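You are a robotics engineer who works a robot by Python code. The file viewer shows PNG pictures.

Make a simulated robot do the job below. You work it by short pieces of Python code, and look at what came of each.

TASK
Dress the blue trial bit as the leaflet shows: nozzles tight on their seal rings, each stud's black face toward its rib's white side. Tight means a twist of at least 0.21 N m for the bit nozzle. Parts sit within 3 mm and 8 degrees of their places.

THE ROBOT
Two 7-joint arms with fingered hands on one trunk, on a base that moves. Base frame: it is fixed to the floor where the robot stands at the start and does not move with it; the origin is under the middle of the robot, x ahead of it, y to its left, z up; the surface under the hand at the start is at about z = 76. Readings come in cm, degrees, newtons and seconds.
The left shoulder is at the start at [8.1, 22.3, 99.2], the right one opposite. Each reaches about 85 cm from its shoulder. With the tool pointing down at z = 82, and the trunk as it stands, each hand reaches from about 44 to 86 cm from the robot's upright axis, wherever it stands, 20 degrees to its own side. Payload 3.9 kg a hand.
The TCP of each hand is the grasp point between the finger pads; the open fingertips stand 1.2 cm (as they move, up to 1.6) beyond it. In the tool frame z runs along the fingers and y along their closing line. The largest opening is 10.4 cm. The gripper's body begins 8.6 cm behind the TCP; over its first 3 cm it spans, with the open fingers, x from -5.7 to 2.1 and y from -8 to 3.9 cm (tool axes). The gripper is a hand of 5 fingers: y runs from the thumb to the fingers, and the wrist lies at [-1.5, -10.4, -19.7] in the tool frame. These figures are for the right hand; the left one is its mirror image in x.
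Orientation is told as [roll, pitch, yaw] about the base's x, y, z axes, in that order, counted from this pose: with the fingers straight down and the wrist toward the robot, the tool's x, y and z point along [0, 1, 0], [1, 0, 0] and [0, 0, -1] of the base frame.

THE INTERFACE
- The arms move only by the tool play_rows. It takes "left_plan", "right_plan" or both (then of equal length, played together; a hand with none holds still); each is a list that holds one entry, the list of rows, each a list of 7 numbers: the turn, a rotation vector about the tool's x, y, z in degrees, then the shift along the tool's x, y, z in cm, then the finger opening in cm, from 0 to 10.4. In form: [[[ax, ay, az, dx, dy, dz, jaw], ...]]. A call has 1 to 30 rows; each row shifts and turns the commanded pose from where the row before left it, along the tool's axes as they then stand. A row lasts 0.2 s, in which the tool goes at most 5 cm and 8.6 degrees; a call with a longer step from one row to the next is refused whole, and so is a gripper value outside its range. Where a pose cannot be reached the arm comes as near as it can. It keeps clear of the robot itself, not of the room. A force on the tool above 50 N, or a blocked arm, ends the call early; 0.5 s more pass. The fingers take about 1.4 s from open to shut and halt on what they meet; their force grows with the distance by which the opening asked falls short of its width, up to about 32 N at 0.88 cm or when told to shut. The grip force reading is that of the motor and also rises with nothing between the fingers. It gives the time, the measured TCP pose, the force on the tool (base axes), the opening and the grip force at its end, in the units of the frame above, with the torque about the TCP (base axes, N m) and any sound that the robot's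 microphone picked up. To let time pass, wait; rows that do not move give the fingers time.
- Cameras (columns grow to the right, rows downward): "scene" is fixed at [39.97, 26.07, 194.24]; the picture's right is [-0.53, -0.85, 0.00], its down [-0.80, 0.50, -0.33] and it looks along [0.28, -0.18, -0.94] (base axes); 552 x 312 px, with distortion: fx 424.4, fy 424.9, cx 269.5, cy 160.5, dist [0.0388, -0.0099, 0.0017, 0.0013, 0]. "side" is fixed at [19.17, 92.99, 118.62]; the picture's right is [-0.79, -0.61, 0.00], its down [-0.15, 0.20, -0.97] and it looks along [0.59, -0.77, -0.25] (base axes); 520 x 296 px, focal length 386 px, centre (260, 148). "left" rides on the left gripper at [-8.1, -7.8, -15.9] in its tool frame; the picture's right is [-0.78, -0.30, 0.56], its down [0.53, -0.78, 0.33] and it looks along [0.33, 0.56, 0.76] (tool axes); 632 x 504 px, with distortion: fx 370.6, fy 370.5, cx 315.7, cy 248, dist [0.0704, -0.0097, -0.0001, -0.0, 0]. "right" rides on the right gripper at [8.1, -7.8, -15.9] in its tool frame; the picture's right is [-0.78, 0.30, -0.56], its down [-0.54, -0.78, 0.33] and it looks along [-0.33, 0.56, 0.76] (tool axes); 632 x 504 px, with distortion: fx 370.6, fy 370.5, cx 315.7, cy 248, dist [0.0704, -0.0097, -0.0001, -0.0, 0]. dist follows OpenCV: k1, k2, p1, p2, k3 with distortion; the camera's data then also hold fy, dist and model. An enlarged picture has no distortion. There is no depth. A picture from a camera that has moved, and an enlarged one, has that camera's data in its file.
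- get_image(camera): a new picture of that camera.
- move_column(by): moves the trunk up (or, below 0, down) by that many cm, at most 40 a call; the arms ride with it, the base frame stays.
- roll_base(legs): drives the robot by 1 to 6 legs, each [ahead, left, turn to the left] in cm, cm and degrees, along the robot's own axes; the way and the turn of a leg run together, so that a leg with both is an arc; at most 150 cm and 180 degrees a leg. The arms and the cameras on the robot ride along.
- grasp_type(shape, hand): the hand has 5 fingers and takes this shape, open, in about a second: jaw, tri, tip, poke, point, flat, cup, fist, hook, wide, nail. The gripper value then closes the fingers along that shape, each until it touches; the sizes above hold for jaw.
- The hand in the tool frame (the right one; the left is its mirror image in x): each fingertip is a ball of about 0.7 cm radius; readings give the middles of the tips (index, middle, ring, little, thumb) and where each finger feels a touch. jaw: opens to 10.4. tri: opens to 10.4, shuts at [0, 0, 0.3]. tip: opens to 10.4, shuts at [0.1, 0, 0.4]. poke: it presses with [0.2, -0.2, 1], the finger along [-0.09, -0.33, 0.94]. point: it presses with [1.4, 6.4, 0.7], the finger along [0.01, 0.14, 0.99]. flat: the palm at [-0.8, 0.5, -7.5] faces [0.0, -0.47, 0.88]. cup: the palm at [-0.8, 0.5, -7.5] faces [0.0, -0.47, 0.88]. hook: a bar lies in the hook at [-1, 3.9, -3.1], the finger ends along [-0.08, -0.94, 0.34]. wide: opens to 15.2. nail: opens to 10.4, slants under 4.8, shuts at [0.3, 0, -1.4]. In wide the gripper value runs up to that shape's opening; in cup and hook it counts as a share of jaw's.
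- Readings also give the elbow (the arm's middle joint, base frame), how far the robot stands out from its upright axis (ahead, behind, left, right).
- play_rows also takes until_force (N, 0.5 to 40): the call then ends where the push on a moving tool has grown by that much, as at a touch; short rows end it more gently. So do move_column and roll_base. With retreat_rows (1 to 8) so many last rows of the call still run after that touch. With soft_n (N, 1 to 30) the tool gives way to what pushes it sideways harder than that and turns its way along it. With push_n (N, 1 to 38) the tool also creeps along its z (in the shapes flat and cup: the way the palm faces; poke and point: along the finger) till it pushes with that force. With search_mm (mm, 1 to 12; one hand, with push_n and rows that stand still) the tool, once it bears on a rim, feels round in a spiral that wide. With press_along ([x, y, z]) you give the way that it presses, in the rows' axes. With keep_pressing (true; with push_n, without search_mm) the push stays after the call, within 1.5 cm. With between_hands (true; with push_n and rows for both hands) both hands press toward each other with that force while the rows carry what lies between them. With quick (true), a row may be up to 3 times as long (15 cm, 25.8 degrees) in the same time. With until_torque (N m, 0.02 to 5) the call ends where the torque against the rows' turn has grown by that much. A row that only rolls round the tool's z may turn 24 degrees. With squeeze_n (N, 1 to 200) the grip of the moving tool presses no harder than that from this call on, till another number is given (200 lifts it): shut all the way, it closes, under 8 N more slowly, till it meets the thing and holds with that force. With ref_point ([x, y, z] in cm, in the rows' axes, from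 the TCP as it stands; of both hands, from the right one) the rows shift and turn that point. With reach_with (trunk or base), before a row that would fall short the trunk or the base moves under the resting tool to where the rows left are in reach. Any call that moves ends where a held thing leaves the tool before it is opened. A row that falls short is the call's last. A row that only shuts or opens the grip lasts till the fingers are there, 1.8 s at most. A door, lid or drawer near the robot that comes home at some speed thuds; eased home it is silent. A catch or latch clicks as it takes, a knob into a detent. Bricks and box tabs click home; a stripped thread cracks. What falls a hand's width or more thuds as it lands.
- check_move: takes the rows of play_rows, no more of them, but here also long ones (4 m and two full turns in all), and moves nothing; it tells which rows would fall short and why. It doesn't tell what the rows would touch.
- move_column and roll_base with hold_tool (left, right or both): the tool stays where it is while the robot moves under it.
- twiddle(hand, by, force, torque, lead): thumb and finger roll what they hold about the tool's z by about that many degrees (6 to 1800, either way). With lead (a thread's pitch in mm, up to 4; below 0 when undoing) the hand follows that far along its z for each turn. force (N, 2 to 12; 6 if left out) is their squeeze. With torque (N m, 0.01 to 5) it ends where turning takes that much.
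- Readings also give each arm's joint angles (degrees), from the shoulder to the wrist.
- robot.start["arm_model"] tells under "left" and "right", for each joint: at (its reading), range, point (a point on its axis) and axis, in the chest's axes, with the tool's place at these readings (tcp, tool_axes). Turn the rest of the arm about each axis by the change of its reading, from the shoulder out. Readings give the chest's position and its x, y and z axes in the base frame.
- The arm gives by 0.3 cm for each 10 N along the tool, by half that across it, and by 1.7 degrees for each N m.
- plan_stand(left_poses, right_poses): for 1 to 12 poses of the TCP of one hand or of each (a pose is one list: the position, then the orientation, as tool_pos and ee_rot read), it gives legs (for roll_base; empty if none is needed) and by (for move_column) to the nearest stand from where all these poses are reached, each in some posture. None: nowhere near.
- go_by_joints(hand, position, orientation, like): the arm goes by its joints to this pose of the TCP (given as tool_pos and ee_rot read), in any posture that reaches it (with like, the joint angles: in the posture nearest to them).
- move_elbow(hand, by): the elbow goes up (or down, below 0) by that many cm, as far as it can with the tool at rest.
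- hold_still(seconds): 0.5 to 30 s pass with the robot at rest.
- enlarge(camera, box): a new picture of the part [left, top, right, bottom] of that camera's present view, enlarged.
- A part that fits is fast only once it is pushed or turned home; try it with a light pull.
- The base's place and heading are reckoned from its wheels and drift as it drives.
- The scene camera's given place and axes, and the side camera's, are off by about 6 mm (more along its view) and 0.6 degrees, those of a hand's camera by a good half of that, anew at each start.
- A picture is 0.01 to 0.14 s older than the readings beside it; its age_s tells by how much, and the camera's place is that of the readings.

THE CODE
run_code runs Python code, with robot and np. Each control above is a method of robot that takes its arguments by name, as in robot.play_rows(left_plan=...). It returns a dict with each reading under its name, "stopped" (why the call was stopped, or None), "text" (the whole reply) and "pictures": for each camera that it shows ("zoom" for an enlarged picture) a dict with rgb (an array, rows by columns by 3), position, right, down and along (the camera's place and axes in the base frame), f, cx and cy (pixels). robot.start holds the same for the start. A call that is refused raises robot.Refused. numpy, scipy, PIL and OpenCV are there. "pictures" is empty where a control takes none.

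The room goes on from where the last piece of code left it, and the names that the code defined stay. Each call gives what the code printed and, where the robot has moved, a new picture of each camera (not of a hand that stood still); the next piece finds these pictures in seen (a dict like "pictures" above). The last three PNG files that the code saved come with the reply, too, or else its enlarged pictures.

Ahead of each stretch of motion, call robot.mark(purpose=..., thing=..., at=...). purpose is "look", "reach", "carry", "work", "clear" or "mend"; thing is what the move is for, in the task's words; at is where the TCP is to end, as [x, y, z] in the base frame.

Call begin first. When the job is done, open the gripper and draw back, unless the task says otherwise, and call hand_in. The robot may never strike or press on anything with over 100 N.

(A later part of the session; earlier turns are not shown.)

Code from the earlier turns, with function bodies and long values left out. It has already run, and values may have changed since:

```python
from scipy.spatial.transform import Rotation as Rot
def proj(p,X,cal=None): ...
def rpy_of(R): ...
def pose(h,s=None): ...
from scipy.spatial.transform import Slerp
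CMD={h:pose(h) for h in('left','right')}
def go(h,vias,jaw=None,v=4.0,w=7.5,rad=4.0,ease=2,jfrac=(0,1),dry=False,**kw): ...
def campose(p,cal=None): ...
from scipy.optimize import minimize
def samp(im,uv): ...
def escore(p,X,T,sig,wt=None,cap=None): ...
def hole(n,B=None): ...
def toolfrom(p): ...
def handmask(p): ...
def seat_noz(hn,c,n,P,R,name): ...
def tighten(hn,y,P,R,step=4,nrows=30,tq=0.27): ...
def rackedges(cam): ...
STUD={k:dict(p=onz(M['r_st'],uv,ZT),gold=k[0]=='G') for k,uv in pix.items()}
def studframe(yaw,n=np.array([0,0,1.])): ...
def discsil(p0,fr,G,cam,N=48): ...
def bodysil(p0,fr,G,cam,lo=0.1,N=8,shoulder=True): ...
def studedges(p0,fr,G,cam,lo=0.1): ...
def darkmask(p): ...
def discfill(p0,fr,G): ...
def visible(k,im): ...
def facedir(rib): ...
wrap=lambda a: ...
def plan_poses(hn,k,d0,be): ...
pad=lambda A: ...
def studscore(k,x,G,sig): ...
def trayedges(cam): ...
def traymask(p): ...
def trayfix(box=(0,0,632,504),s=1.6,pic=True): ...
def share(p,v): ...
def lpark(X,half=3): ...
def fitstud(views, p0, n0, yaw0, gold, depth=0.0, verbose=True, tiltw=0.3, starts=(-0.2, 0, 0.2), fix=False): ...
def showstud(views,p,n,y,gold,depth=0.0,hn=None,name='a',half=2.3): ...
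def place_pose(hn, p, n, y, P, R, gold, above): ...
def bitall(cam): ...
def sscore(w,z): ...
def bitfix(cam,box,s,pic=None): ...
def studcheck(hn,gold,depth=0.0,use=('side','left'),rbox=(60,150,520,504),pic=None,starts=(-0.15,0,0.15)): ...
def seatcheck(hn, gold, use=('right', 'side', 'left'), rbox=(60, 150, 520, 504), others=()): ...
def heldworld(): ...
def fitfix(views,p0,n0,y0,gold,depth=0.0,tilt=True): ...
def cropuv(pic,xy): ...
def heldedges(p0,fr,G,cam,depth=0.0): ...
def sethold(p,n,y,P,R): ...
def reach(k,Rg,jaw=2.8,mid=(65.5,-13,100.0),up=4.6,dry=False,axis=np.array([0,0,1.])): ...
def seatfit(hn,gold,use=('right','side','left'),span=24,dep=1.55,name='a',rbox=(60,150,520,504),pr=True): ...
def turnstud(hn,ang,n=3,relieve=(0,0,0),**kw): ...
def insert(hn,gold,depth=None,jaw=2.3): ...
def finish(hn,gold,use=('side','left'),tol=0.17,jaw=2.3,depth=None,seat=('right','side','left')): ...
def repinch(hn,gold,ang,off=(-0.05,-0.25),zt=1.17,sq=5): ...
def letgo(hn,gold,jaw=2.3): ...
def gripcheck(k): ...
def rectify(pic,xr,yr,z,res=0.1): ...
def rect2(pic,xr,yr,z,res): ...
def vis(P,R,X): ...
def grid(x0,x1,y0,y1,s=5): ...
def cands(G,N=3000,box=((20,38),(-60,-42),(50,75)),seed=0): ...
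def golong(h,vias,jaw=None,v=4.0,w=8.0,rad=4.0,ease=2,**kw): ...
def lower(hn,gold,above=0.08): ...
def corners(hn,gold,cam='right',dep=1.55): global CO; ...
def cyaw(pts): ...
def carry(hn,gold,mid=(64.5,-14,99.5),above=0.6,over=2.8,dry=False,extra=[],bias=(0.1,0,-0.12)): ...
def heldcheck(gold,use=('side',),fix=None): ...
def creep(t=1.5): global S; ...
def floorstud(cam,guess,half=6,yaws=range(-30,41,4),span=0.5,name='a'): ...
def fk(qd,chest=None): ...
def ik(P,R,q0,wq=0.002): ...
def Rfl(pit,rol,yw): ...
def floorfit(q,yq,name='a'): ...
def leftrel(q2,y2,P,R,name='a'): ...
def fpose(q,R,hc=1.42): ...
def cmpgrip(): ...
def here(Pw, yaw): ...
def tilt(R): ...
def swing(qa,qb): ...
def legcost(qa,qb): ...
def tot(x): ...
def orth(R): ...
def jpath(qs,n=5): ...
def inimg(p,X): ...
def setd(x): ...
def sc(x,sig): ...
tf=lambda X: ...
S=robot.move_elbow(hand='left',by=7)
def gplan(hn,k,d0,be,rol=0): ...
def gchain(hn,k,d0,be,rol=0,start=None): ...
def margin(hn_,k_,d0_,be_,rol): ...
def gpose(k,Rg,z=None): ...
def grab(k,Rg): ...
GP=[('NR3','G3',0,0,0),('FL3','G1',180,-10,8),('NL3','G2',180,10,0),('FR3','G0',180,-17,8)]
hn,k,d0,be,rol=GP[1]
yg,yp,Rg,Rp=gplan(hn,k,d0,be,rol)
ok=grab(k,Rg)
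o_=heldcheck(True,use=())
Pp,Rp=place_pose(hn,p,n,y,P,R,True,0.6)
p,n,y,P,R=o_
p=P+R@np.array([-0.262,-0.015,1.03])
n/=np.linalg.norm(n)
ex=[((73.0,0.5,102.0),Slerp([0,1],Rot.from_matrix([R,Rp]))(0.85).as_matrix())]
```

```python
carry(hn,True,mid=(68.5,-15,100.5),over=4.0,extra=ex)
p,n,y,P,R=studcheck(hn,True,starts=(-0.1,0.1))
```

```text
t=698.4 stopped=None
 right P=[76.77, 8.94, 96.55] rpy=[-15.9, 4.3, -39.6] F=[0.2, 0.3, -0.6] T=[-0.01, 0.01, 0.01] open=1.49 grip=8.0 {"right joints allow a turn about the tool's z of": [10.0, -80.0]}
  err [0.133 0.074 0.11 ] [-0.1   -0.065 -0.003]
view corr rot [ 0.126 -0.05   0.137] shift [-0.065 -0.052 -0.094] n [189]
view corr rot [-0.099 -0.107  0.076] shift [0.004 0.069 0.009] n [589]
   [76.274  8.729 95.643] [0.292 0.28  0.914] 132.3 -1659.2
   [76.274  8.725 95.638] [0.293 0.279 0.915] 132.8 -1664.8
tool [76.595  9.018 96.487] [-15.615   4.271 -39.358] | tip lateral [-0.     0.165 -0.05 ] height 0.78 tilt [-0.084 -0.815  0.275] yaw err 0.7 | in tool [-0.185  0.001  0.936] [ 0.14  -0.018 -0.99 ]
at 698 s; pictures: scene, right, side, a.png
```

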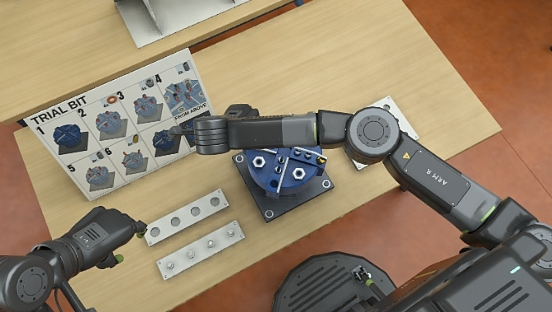

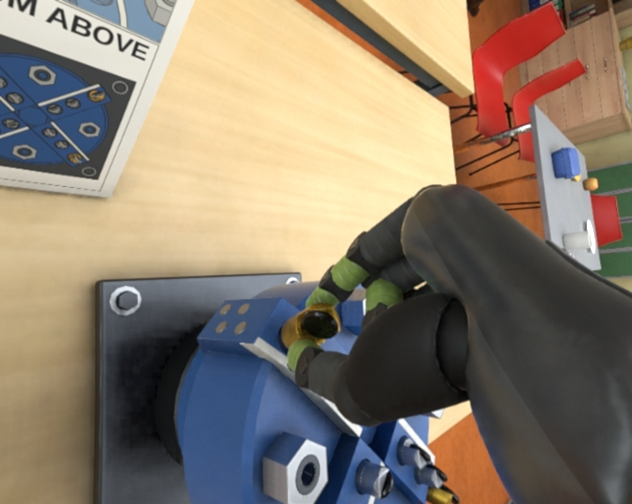

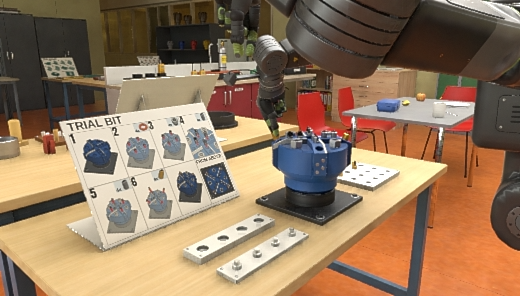

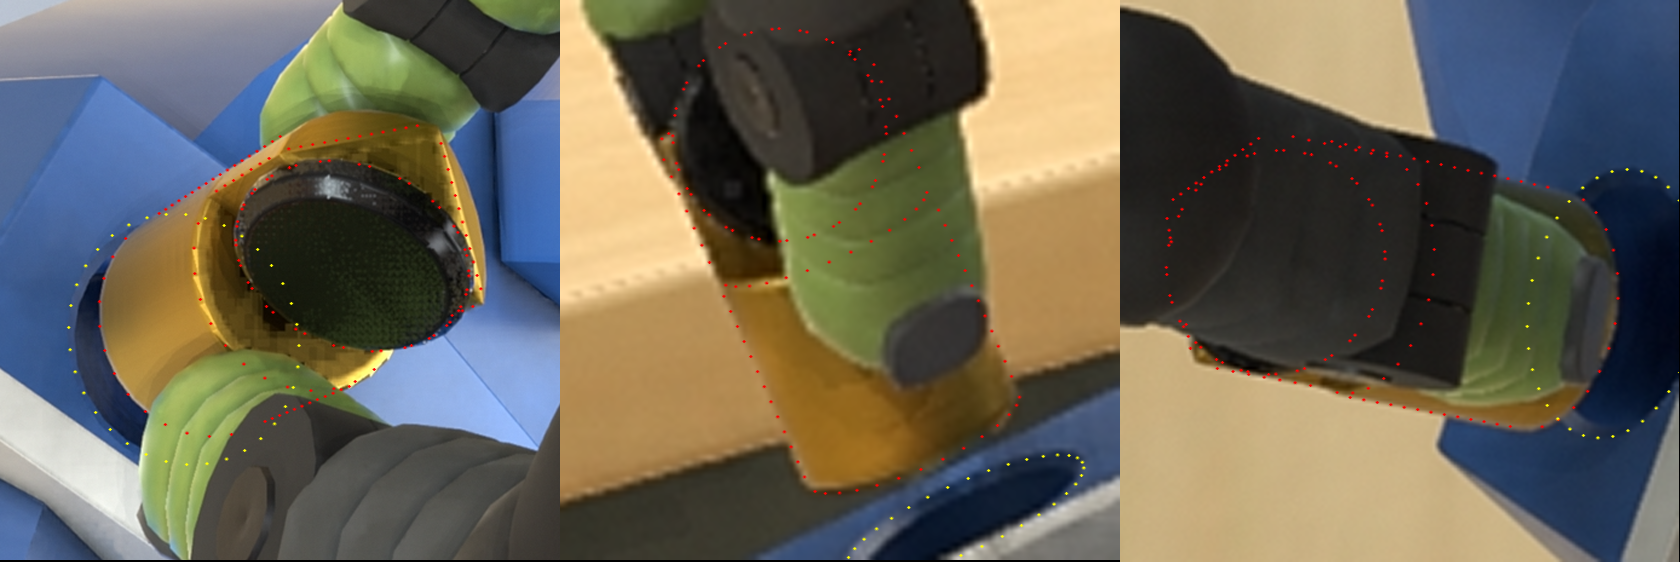

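```python
v=bitfix('right',(170,270,470,504),3,'c')
print(toolfrom(v)[0])
```

```text
view corr rot [ 0.063 -0.035  0.033] shift [-0.05  -0.031 -0.067] n [185]
[76.611  9.039 96.514]
at 698 s; pictures: c.png
```

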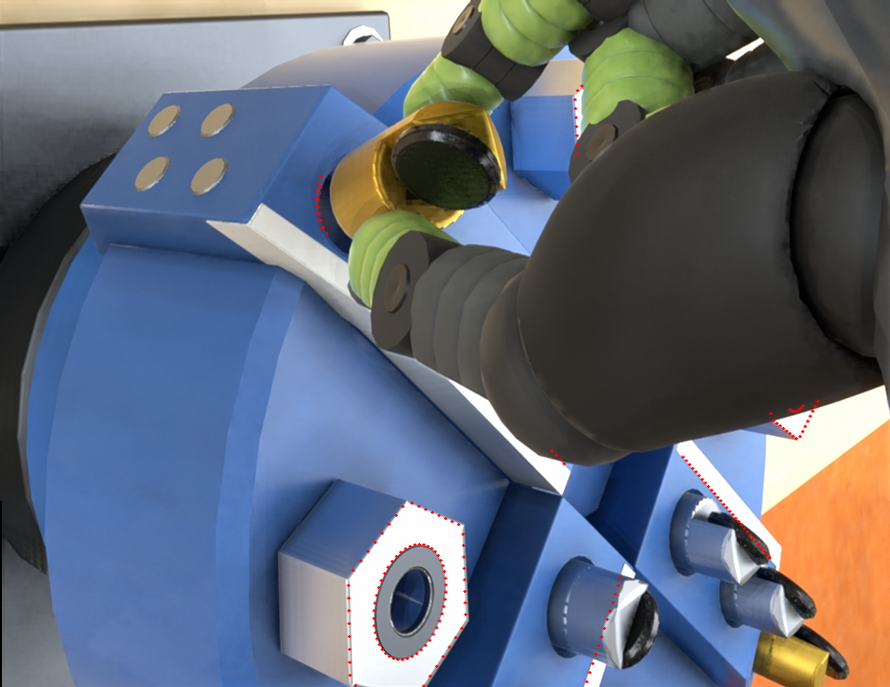

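```python
sethold(p,n,y,P,R)
ok=finish(hn,True,jaw=2.7,seat=('right','side'))
print(ok)
```

```text
t=699.2 stopped=None
 right P=[76.53, 8.53, 96.04] rpy=[-16.5, 4.9, -40.7] F=[-0.1, 0.2, -0.5] T=[0.0, 0.0, 0.02] open=1.49 grip=7.7 {"right joints allow a turn about the tool's z of": [10.0, -80.0]}
  err [ 0.123 -0.125  0.144] [-0.136  0.435 -0.337]
view corr rot [ 0.068 -0.057  0.046] shift [-0.16   0.025 -0.137] n [148]
view corr rot [-0.122 -0.028 -0.097] shift [-0.031  0.116 -0.022] n [554]
   [76.019  8.43  95.046] [0.306 0.275 0.912] 132.5 -1629.1
   [75.951  8.422 94.9  ] [0.325 0.237 0.915] 133.0 -1558.6
tool [76.333  8.642 95.8  ] [-16.387   4.723 -40.665] | tip lateral [-0.05   0.066 -0.003] height 0.08 tilt [ 0.068 -0.104  0.009] yaw err 0.6 | in tool [-0.136 -0.037  0.832] [ 0.134 -0.023 -0.991]
t=701.2 stopped=None
 right P=[76.21, 8.28, 95.4] rpy=[-16.6, 4.8, -40.6] F=[-1.4, 0.8, -0.9] T=[0.03, -0.03, -0.01] open=1.46 grip=8.1 {"right joints allow a turn about the tool's z of": [10.0, -80.0]}
t=703.1 stopped=None
 right P=[76.41, 8.26, 95.6] rpy=[-16.6, 4.8, -40.7] F=[-0.1, -0.1, 0.5] T=[0.02, 0.03, 0.03] open=2.7 grip=0.1 {"right joints allow a turn about the tool's z of": [10.0, -80.0]}
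view corr rot [-0.101 -0.078  0.496] shift [ 0.314  0.462 -0.295] n [152]
FL3 yaw err -19.0 per view [(np.float64(-19.0), 237, 16), (np.float64(-21.0), 451, 32)] shifts [0.09, 0.03]
True
at 703 s; pictures: scene, right, side, a.png, b.png
```

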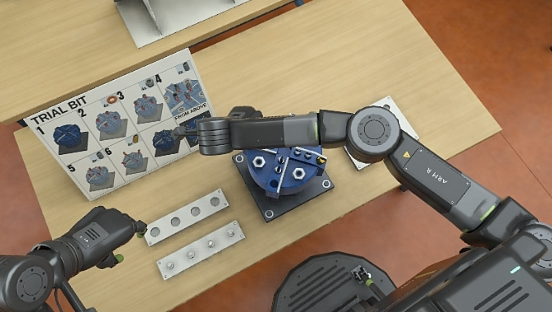

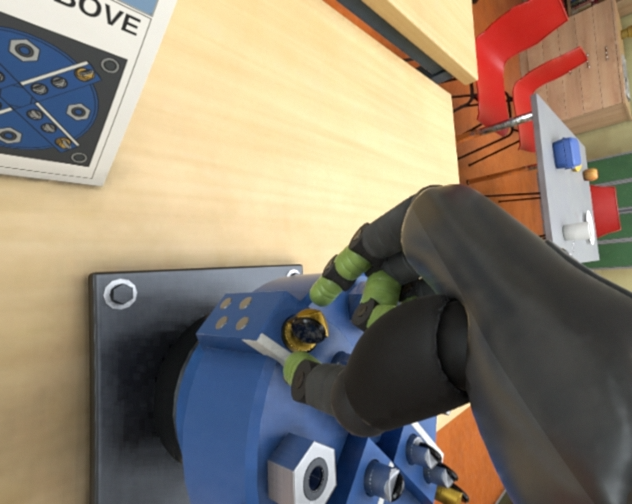

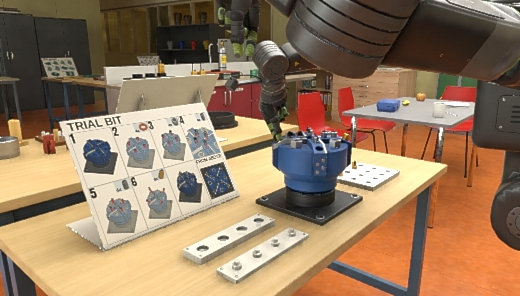

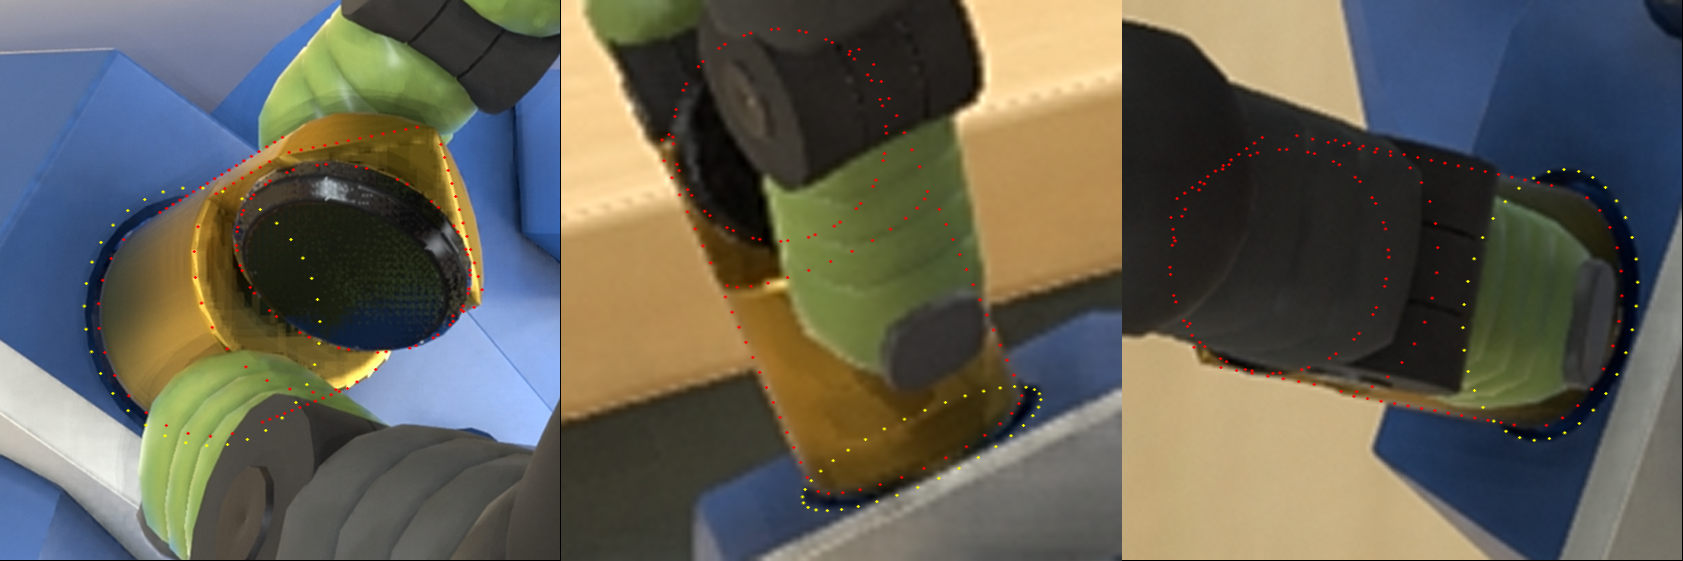

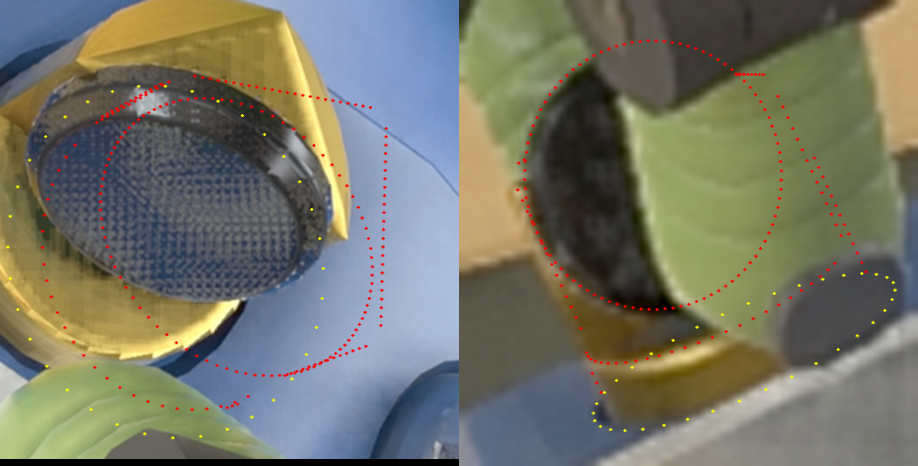

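```python
v=bitfix('right',(170,250,470,504),3,'c')
print(toolfrom(v)[0], pose('right')[0])
```

```text
view corr rot [-0.316 -0.084 -0.04 ] shift [ 0.372  0.598 -0.118] n [140]
[76.679  8.908 95.38 ] [76.41  8.26 95.6 ]
at 703 s; pictures: c.png
```

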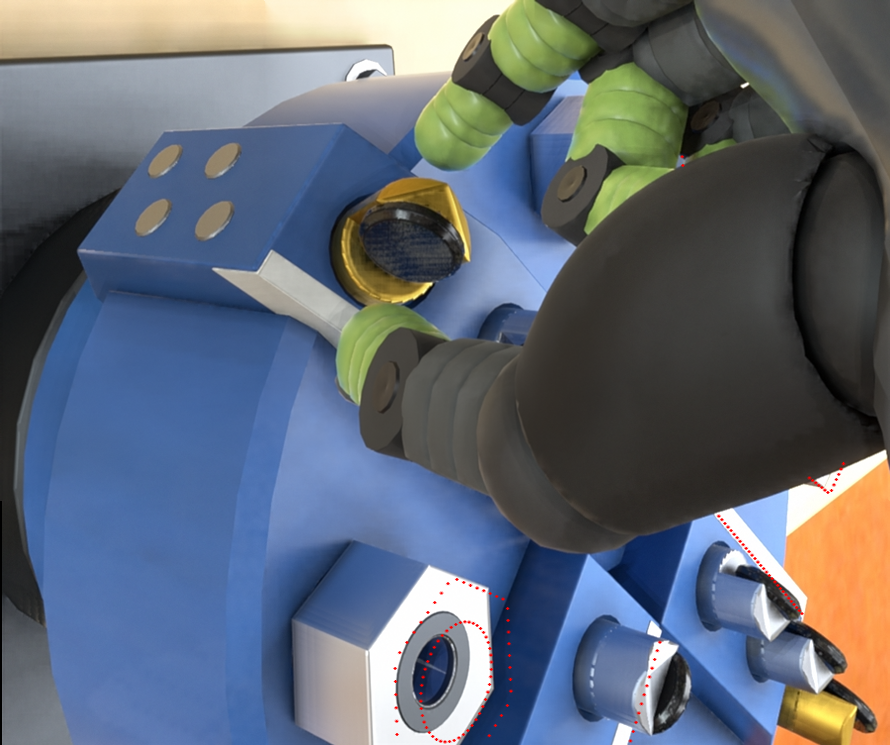

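```python
def fitgen(ps,X,T,W,sigs=(2.5,1.3,0.8),mask=handmask,verbose=True):
    ps=ps if isinstance(ps,list) else [ps]
    for p in ps: p['pivot']=np.array(p['S'][p['cam']+'_tool_pos'],float); p['dv']=np.zeros(6)
    sc=np.r_[[np.radians(0.12)]*3,[0.1]*3]; Rc=campose(ps[0])[0]
    def setw(): return [W*samp(mask(p),proj(p,X)) for p in ps]
    def f(x,Wk,sig):
        s=0
        for p,w in zip(ps,Wk): p['dv']=x*sc; s+=escore(p,X[w>0.3],T[w>0.3],sig,w[w>0.3])
        return -s+1.5*(x[:3]**2).sum()+0.3*(x[3:]**2).sum()
    W0=setw(); g=np.arange(-4,4.1,0.5)
    cand=sorted((f(np.r_[0,0,0,Rc[:,0]*a+Rc[:,1]*b],W0,sigs[min(1,len(sigs)-1)]*1.3),a,b) for a in g for b in g)
    res=[]
    for x,ss in [(np.zeros(6),sigs)]+[(np.r_[0,0,0,Rc[:,0]*a+Rc[:,1]*b],sigs[1:]) for _,a,b in cand[:2]]:
        for sig in ss:
            f(x,W0,sig); Wk=setw()
            x=minimize(f,x,args=(Wk,sig),method='BFGS',options=dict(eps=0.03,maxiter=60)).x
        res.append((f(x,W0,sigs[-1]),x))
    s,x=min(res,key=lambda r:r[0]); f(x,W0,sigs[-1])
    if verbose: print('view corr rot',np.degrees(x[:3]*sc[:3]),'shift',x[3:]*sc[3:],'n',[int((w>0.3).sum()) for w in Wk],'scores',[int(r[0]) for r in res])
    return x*sc
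v=bitfix('right',(170,250,470,504),3,'c')
print(toolfrom(v)[0], pose('right')[0])
seatfit(hn,True,use=('right','side'),rbox=(170,250,470,504),name='b')
corners(hn,True)
```

```text
view corr rot [ 0.001 -0.003  0.   ] shift [-0.031  0.108 -0.133] n [135] scores [-200, -429, -429]
[76.276  8.419 95.365] [76.41  8.26 95.6 ]
view corr rot [ 0.002 -0.004 -0.002] shift [-0.029  0.109 -0.135] n [137] scores [-225, -458, -458]
FL3 yaw err 1.0 per view [(np.float64(1.0), 471, 75), (np.float64(-21.0), 449, 36)] shifts [0.03, 0.04]
view corr rot [0.039 0.023 0.002] shift [-0.042  0.098 -0.15 ] n [138] scores [-226, -456, -456]
at 703 s; pictures: c.png, b.png, a.png
```

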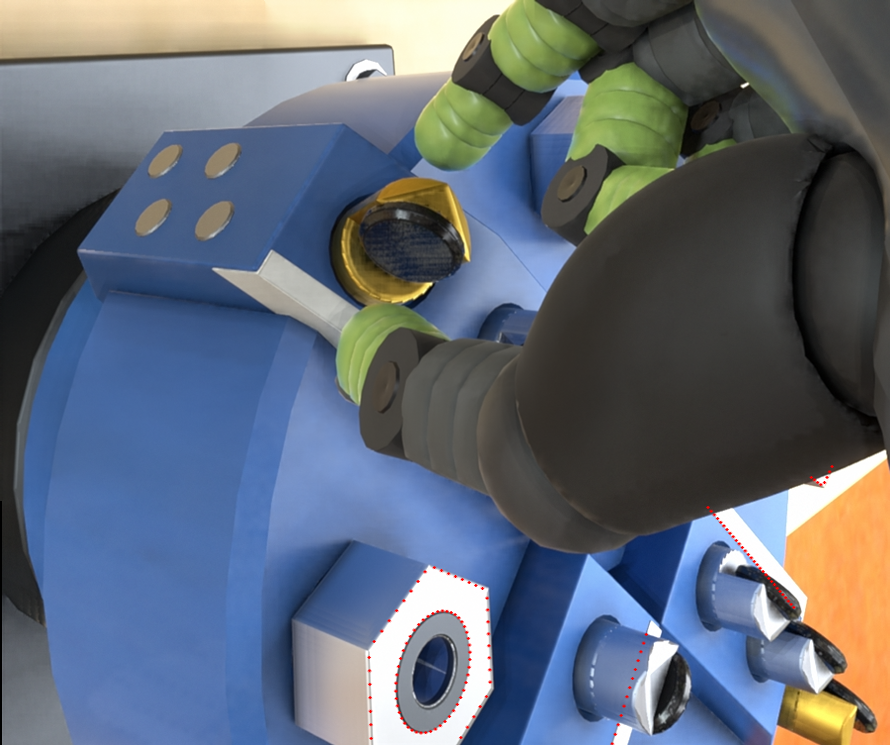

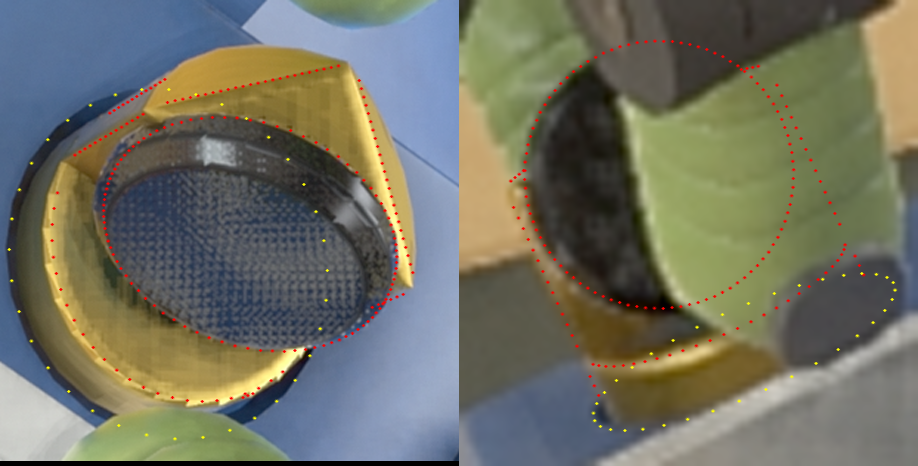

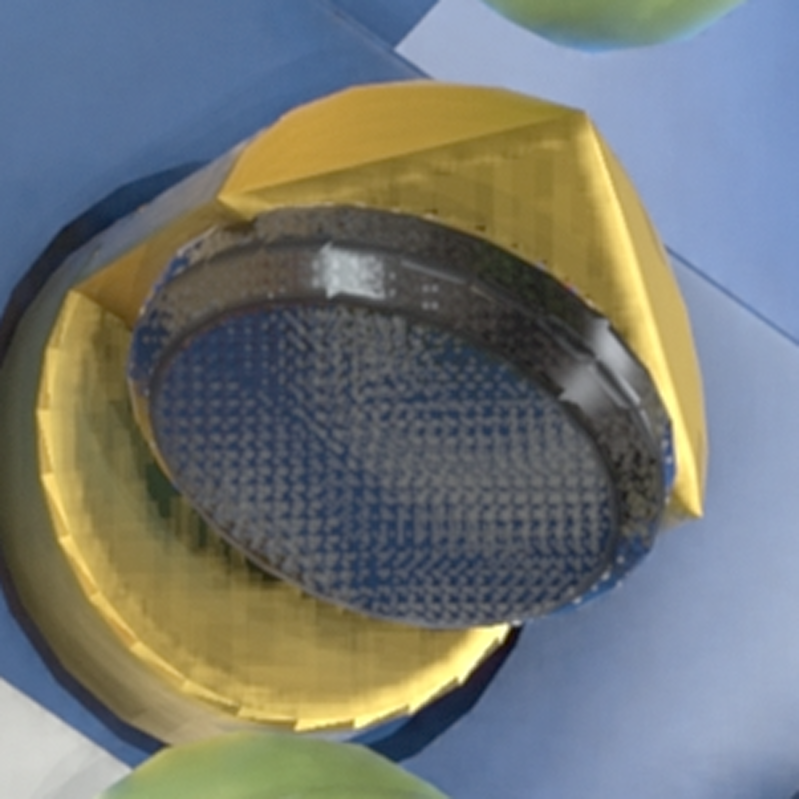

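```python
cyaw([(217,200),(703,518),(585,110)])
prev=hn
hn,k,d0,be,rol=GP[2]
yg,yp,Rg,Rp=gplan(hn,k,d0,be,rol); print(hn,k,yg,yp,rpy_of(Rg),rpy_of(Rp),gpose(k,Rg),STUD[k], CMD['right'][0])
P,R=CMD['right']; print(P+hole(prev)[1]*6)
reach(k,Rg,jaw=3.1,mid=(71,-13,101),axis=hole(prev)[1],up=6,dry=True)
```

```text
chord err 2.6 len 1.91 mid [ 0.01   0.064 -0.023] apex err 1.6 0.98
NL3 G2 -5.150851350916582 31.922892608405107 [ 0.     0.    -5.151] [-24.071  -4.114  32.8  ] [ 70.289 -30.45   78.753] {'p': array([ 70.292, -30.641,  77.633]), 'gold': True, 'yaw': np.float64(184.84914864908342)} [76.265  8.408 95.348]
[ 78.109  10.064 100.812]
18 rows; every row is in reach
at 703 s; pictures: scene, side
```

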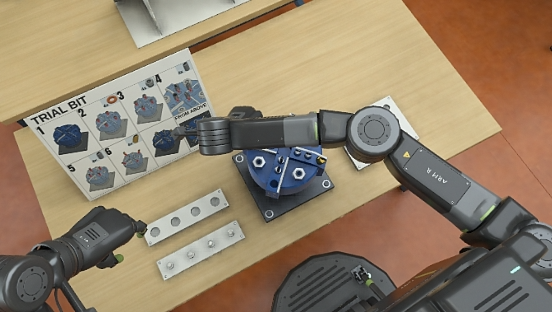

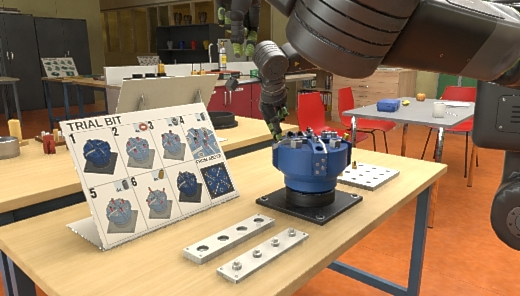

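```python
ok=reach(k,Rg,jaw=3.1,mid=(71,-14,101),axis=hole(prev)[1],up=6)
print(ok)
```

```text
t=707.8 stopped=None
 right P=[70.46, -30.55, 82.29] rpy=[0.0, -0.1, -4.9] F=[0.8, 0.5, -0.4] T=[0.0, -0.04, 0.02] open=2.93 grip=0.0 {"right joints allow a turn about the tool's z of": [320.0, -20.0]}
  err [ 0.171 -0.1    0.337] [-0.009 -0.1    0.251]
view corr rot [-0.029 -0.021  0.099] shift [-0.126  0.064  0.024] n [308] scores [-1066, -1064, -1066]
tool [ 70.364 -30.482  82.314] [ 0.164 -0.075 -4.858]
to correct [-0.075  0.032 -0.36 ]
True
at 708 s; pictures: scene, right, side, c.png
```

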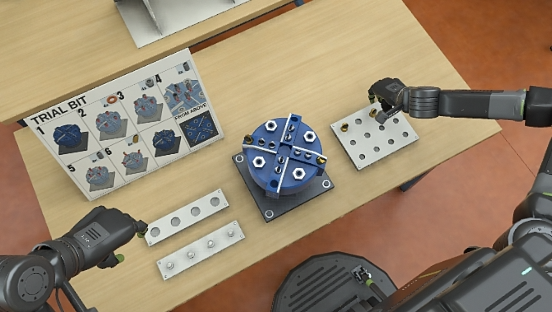

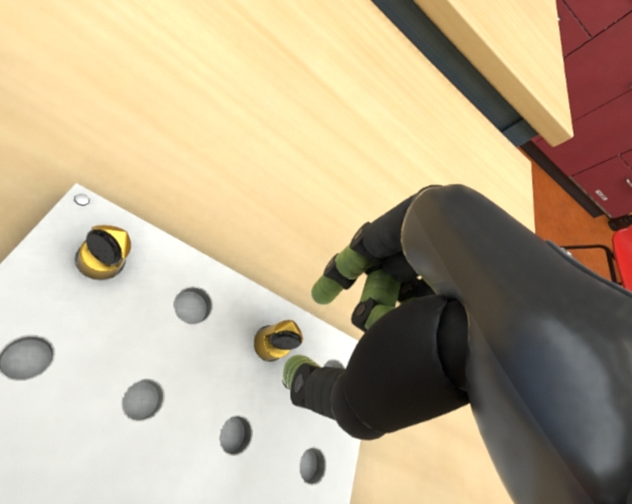

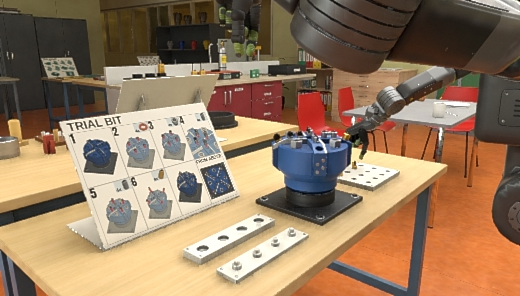

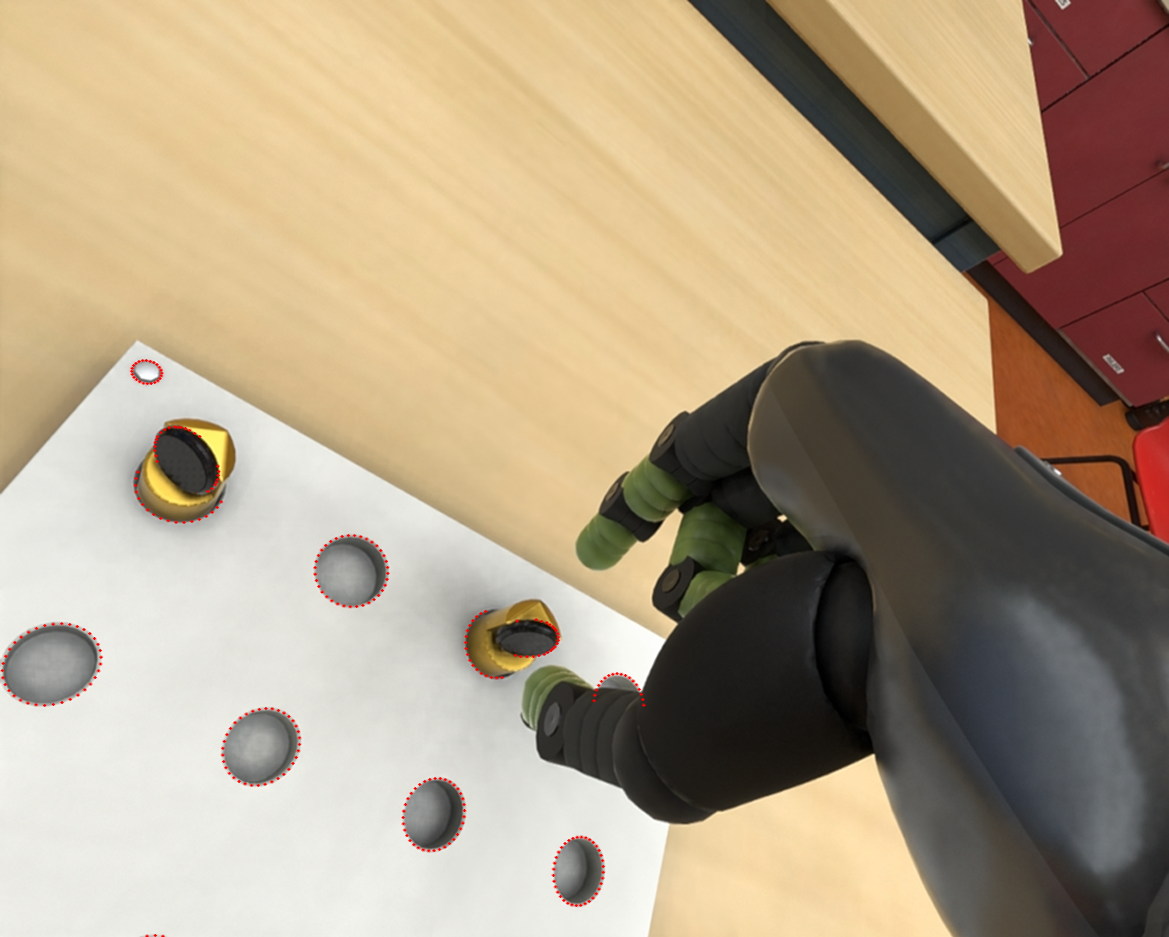

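```python
ok=grab(k,Rg); print(ok, S.get('right_touch'))
```

```text
t=709.6 stopped=None
 right P=[70.47, -30.53, 78.86] rpy=[0.0, -0.1, -5.6] F=[0.5, 1.1, 0.4] T=[0.02, -0.02, 0.02] open=2.94 grip=0.1 {"right joints allow a turn about the tool's z of": [330.0, -20.0]}
  err [ 0.181 -0.08   0.007] [-0.009 -0.1   -0.449]
view corr rot [-0.034 -0.013  0.139] shift [-0.067  0.039  0.036] n [275] scores [-909, -902, -909]
tool [ 70.431 -30.42   78.726] [ 0.137 -0.117 -5.432]
last step [-0.143 -0.03   0.027]
t=711.6 stopped=None
 right P=[70.31, -30.59, 78.81] rpy=[0.0, -0.1, -5.5] F=[1.1, 0.2, 0.3] T=[0.0, 0.0, -0.01] open=1.47 grip=8.1 {"right joints allow a turn about the tool's z of": [330.0, -20.0]}
view corr rot [-0.008  0.003  0.048] shift [-0.001  0.071 -0.128] n [255] scores [-856, -857, -856]
tool [ 70.24  -30.478  78.736] [ 0.139 -0.177 -5.451]
in tool [-0.16   0.064  1.102] tips [0.19, 1.26, 0.29] [0.01, -1.67, 0.25]
True [[-0.05, 0.81, 0.27], None, None, None, [-0.02, -1.1, 0.34]]
at 712 s; pictures: scene, right, side, a.png
```

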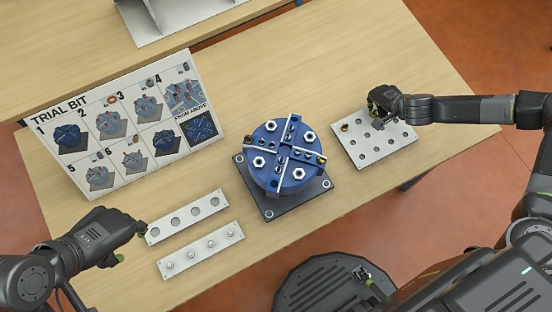

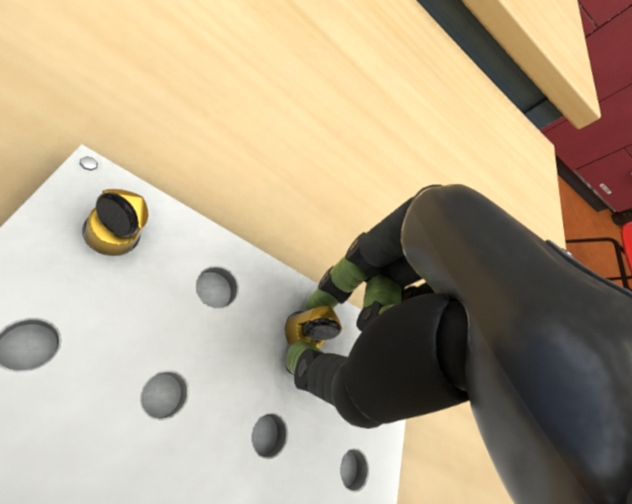

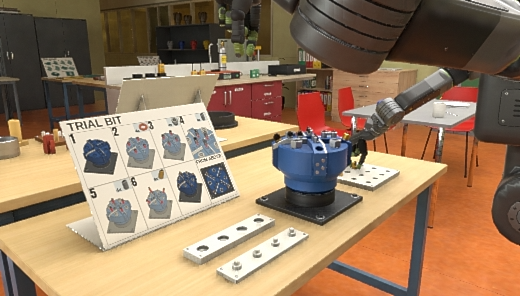

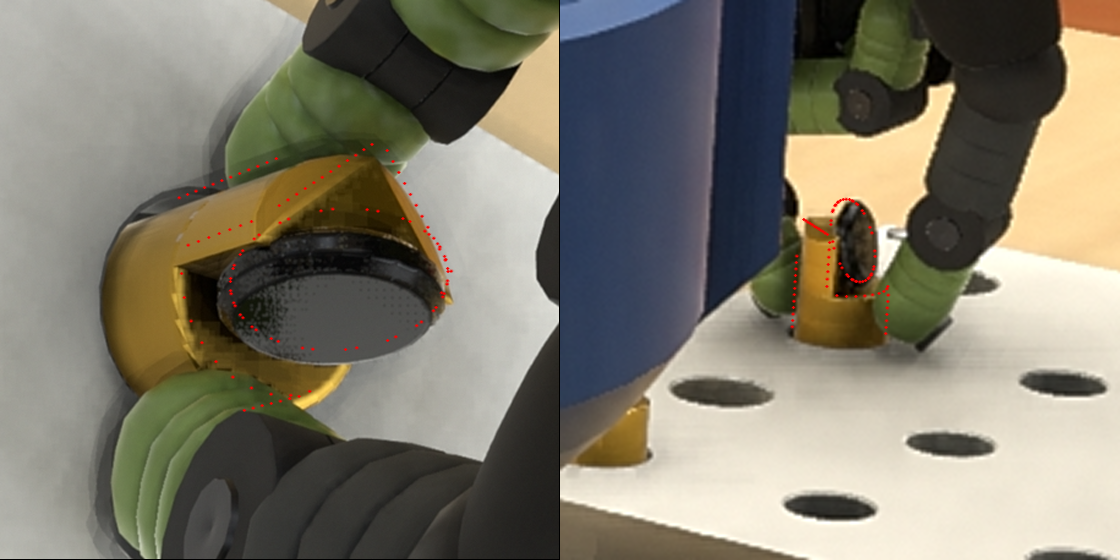

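```python
P,R=CMD['right']
robot.mark(purpose='carry',thing='gold stud',at=[float(x) for x in hole(hn)[0]+hole(hn)[1]*1.1])
go('right',[(P+[0,0,2.3],R)],v=0.8,ease=0,until_force=6)
o_=heldcheck(True)
print(S.get('right_touch'))
sethold(*o_)
p,n,y,P,R=heldworld(); Pp,Rp=place_pose(hn,p,n,y,P,R,True,0.6); print(Pp,rpy_of(Rp),hole(hn))
```

```text
t=713.0 stopped=None
 right P=[70.3, -30.55, 81.04] rpy=[0.0, -0.1, -5.5] F=[0.2, 1.3, -1.3] T=[0.03, 0.04, 0.03] open=1.35 grip=7.9 {"right joints allow a turn about the tool's z of": [320.0, -20.0]}
  err [ 0.06  -0.072  0.004] [-0.131  0.089 -0.05 ]
view corr rot [ 0.032 -0.054  0.09 ] shift [-0.041  0.085  0.088] n [282] scores [-961, -960, -961]
tool [ 70.22  -30.396  80.846] [ 0.105 -0.173 -5.422]
   [ 70.21  -30.585  79.644] [-0.014 -0.021  1.   ] -172.9 -1538.3
   [ 70.208 -30.584  79.644] [-0.013 -0.022  1.   ] -172.8 -1539.8
in tool [-0.19   0.002  1.202] [-0.021 -0.008 -1.   ] tips [0.07, 1.22, 0.37] [0.01, -1.67, 0.25]
[[0.12, 0.78, 0.32], None, None, None, [0.0, -1.04, 0.26]]
[62.115  9.791 96.529] [-25.063  -4.769  30.22 ] (array([62.918,  8.815, 94.249]), array([-0.276,  0.307,  0.911]), np.float64(1.0682379360996102), np.float64(0.9721061269698326), np.float64(0.1220756523544093))
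at 713 s; pictures: scene, right, side, a.png
```

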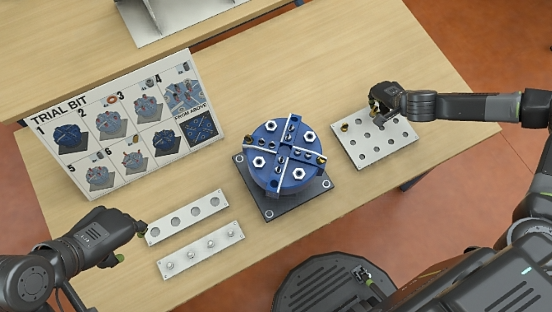

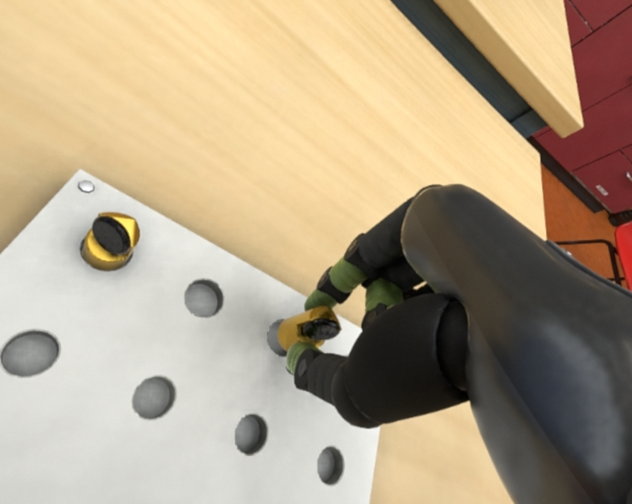

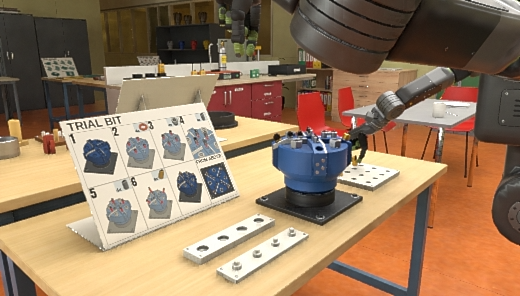

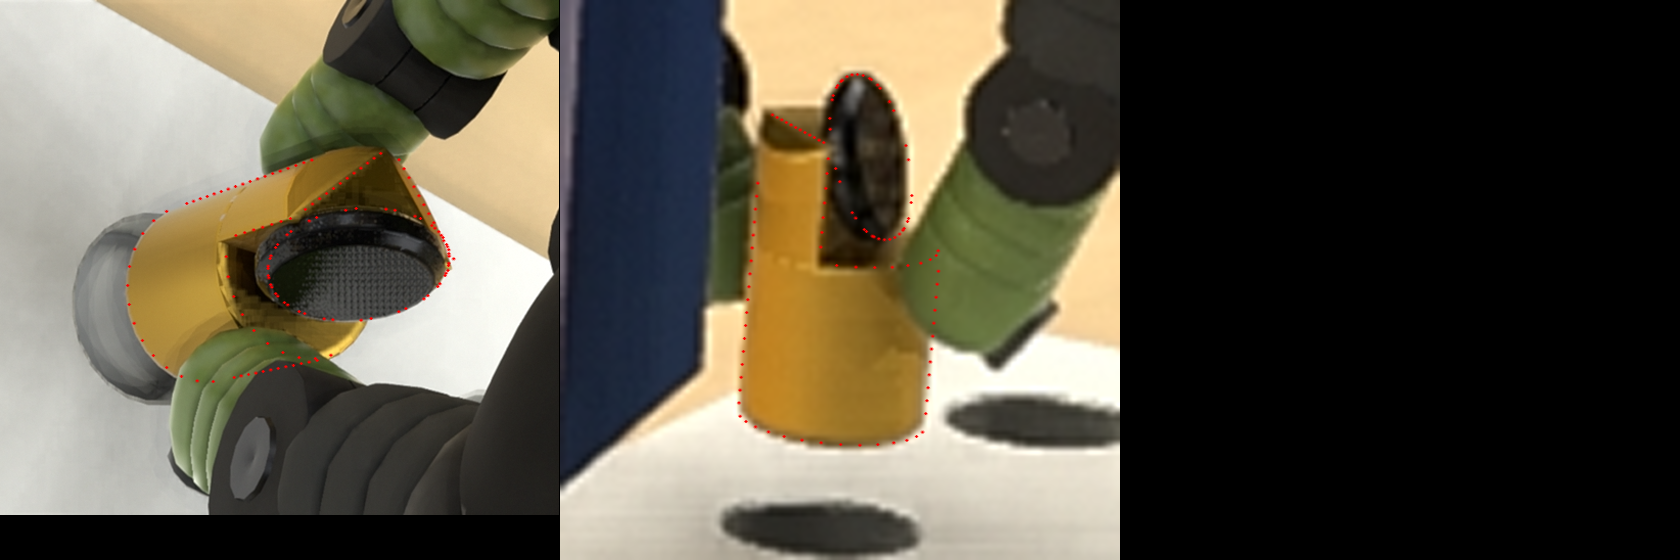

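```python
p,n,y,P,R=heldworld()
ex=[((63.0,1.0,102.0),Slerp([0,1],Rot.from_matrix([R,Rp]))(0.85).as_matrix())]
carry(hn,True,mid=(66.5,-15,100.5),over=4.0,extra=ex,dry=True)
print(S['left_tool_pos'],S['left_elbow'],S['left_ee_rot'])
for nm,t in(('cam',[8.1,-7.8,-15.9]),('wrist',[-1.5,-10.4,-19.7])): print(nm,Pp+Rp@np.array(t), Pp+hole(hn)[1]*4+Rp@np.array(t))
```

```text
19 rows; every row is in reach
[60.81, 40.23, 118.2] [33.52, 57.69, 122.28] [0.2, 0.1, -69.3]
cam [ 47.527  17.58  106.814] [ 46.423  18.81  110.456]
wrist [ 48.315   9.839 114.08 ] [ 47.211  11.068 117.723]
at 713 s; pictures: scene, side
```

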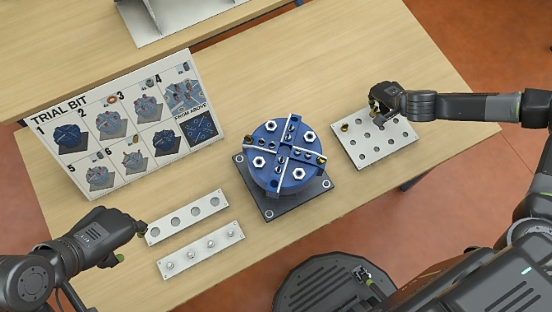

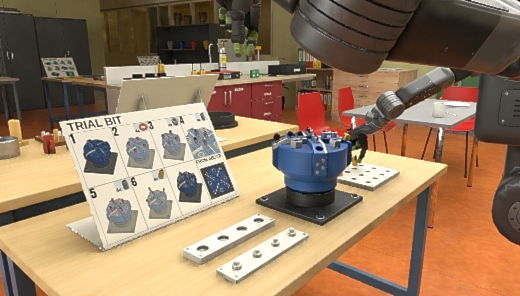

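```python
carry(hn,True,mid=(66.5,-15,100.5),over=4.0,extra=ex)
p,n,y,P,R=studcheck(hn,True,starts=(-0.1,0.1),pic='c')
```

```text
t=714.9 stopped=stopped in row 8 (right hand): the held thing left the tool; the commanded pose is now the measured one
 right P=[67.88, -21.79, 94.19] rpy=[-7.5, -3.2, 5.4] F=[-0.8, 0.1, 0.2] T=[-0.01, 0.01, -0.01] open=0.01 grip=0.8 {"right joints allow a turn about the tool's z of": [310.0, -30.0], 'heard': 'thud', 'stopped in row 8 (right hand)': 'the held thing left the tool; the commanded pose is now the measured one'}
  err [  5.765 -31.581  -2.339] [ 16.32    6.889 -23.403]
Traceback (most recent call last):
  File "code230", line 11, in <genexpr>
    cand=sorted((f(np.r_[0,0,0,Rc[:,0]*a+Rc[:,1]*b],W0,sigs[min(1,len(sigs)-1)]*1.3),a,b) for a in g for b in g)
                 ~^^^^^^^^^^^^^^^^^^^^^^^^^^^^^^^^^^^^^^^^^^^^^^^^^^^^^^^^^^^^^^^^^^
  File "code230", line 8, in f
    for p,w in zip(ps,Wk): p['dv']=x*sc; s+=escore(p,X[w>0.3],T[w>0.3],sig,w[w>0.3])
                                            ~~~~~~^^^^^^^^^^^^^^^^^^^^^^^^^^^^^^^^^^
  File "code29", line 20, in escore
    gx,gy=prep(p,sig); g=np.linalg.norm(-samp(gx,uv)*d[:,1:2]+samp(gy,uv)*d[:,0:1],axis=1)*sig
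                                         ~~~~^^^^^^^
  File "code29", line 12, in samp
    return cv2.remap(im,m[...,0],m[...,1],cv2.INTER_LINEAR,borderMode=cv2.BORDER_CONSTANT)[:,0]
           ~~~~~~~~~^^^^^^^^^^^^^^^^^^^^^^^^^^^^^^^^^^^^^^^^^^^^^^^^^^^^^^^^^^^^^^^^^^^^^^
cv2.error: OpenCV(4.12.0) /io/opencv/modules/imgproc/src/imgwarp.cpp:1703: error: (-215:Assertion failed) !_map1.empty() in function 'remap'
at 715 s; pictures: scene, right, side, 2870_zoom.png, 2871_zoom.png, 2872_zoom.png
```

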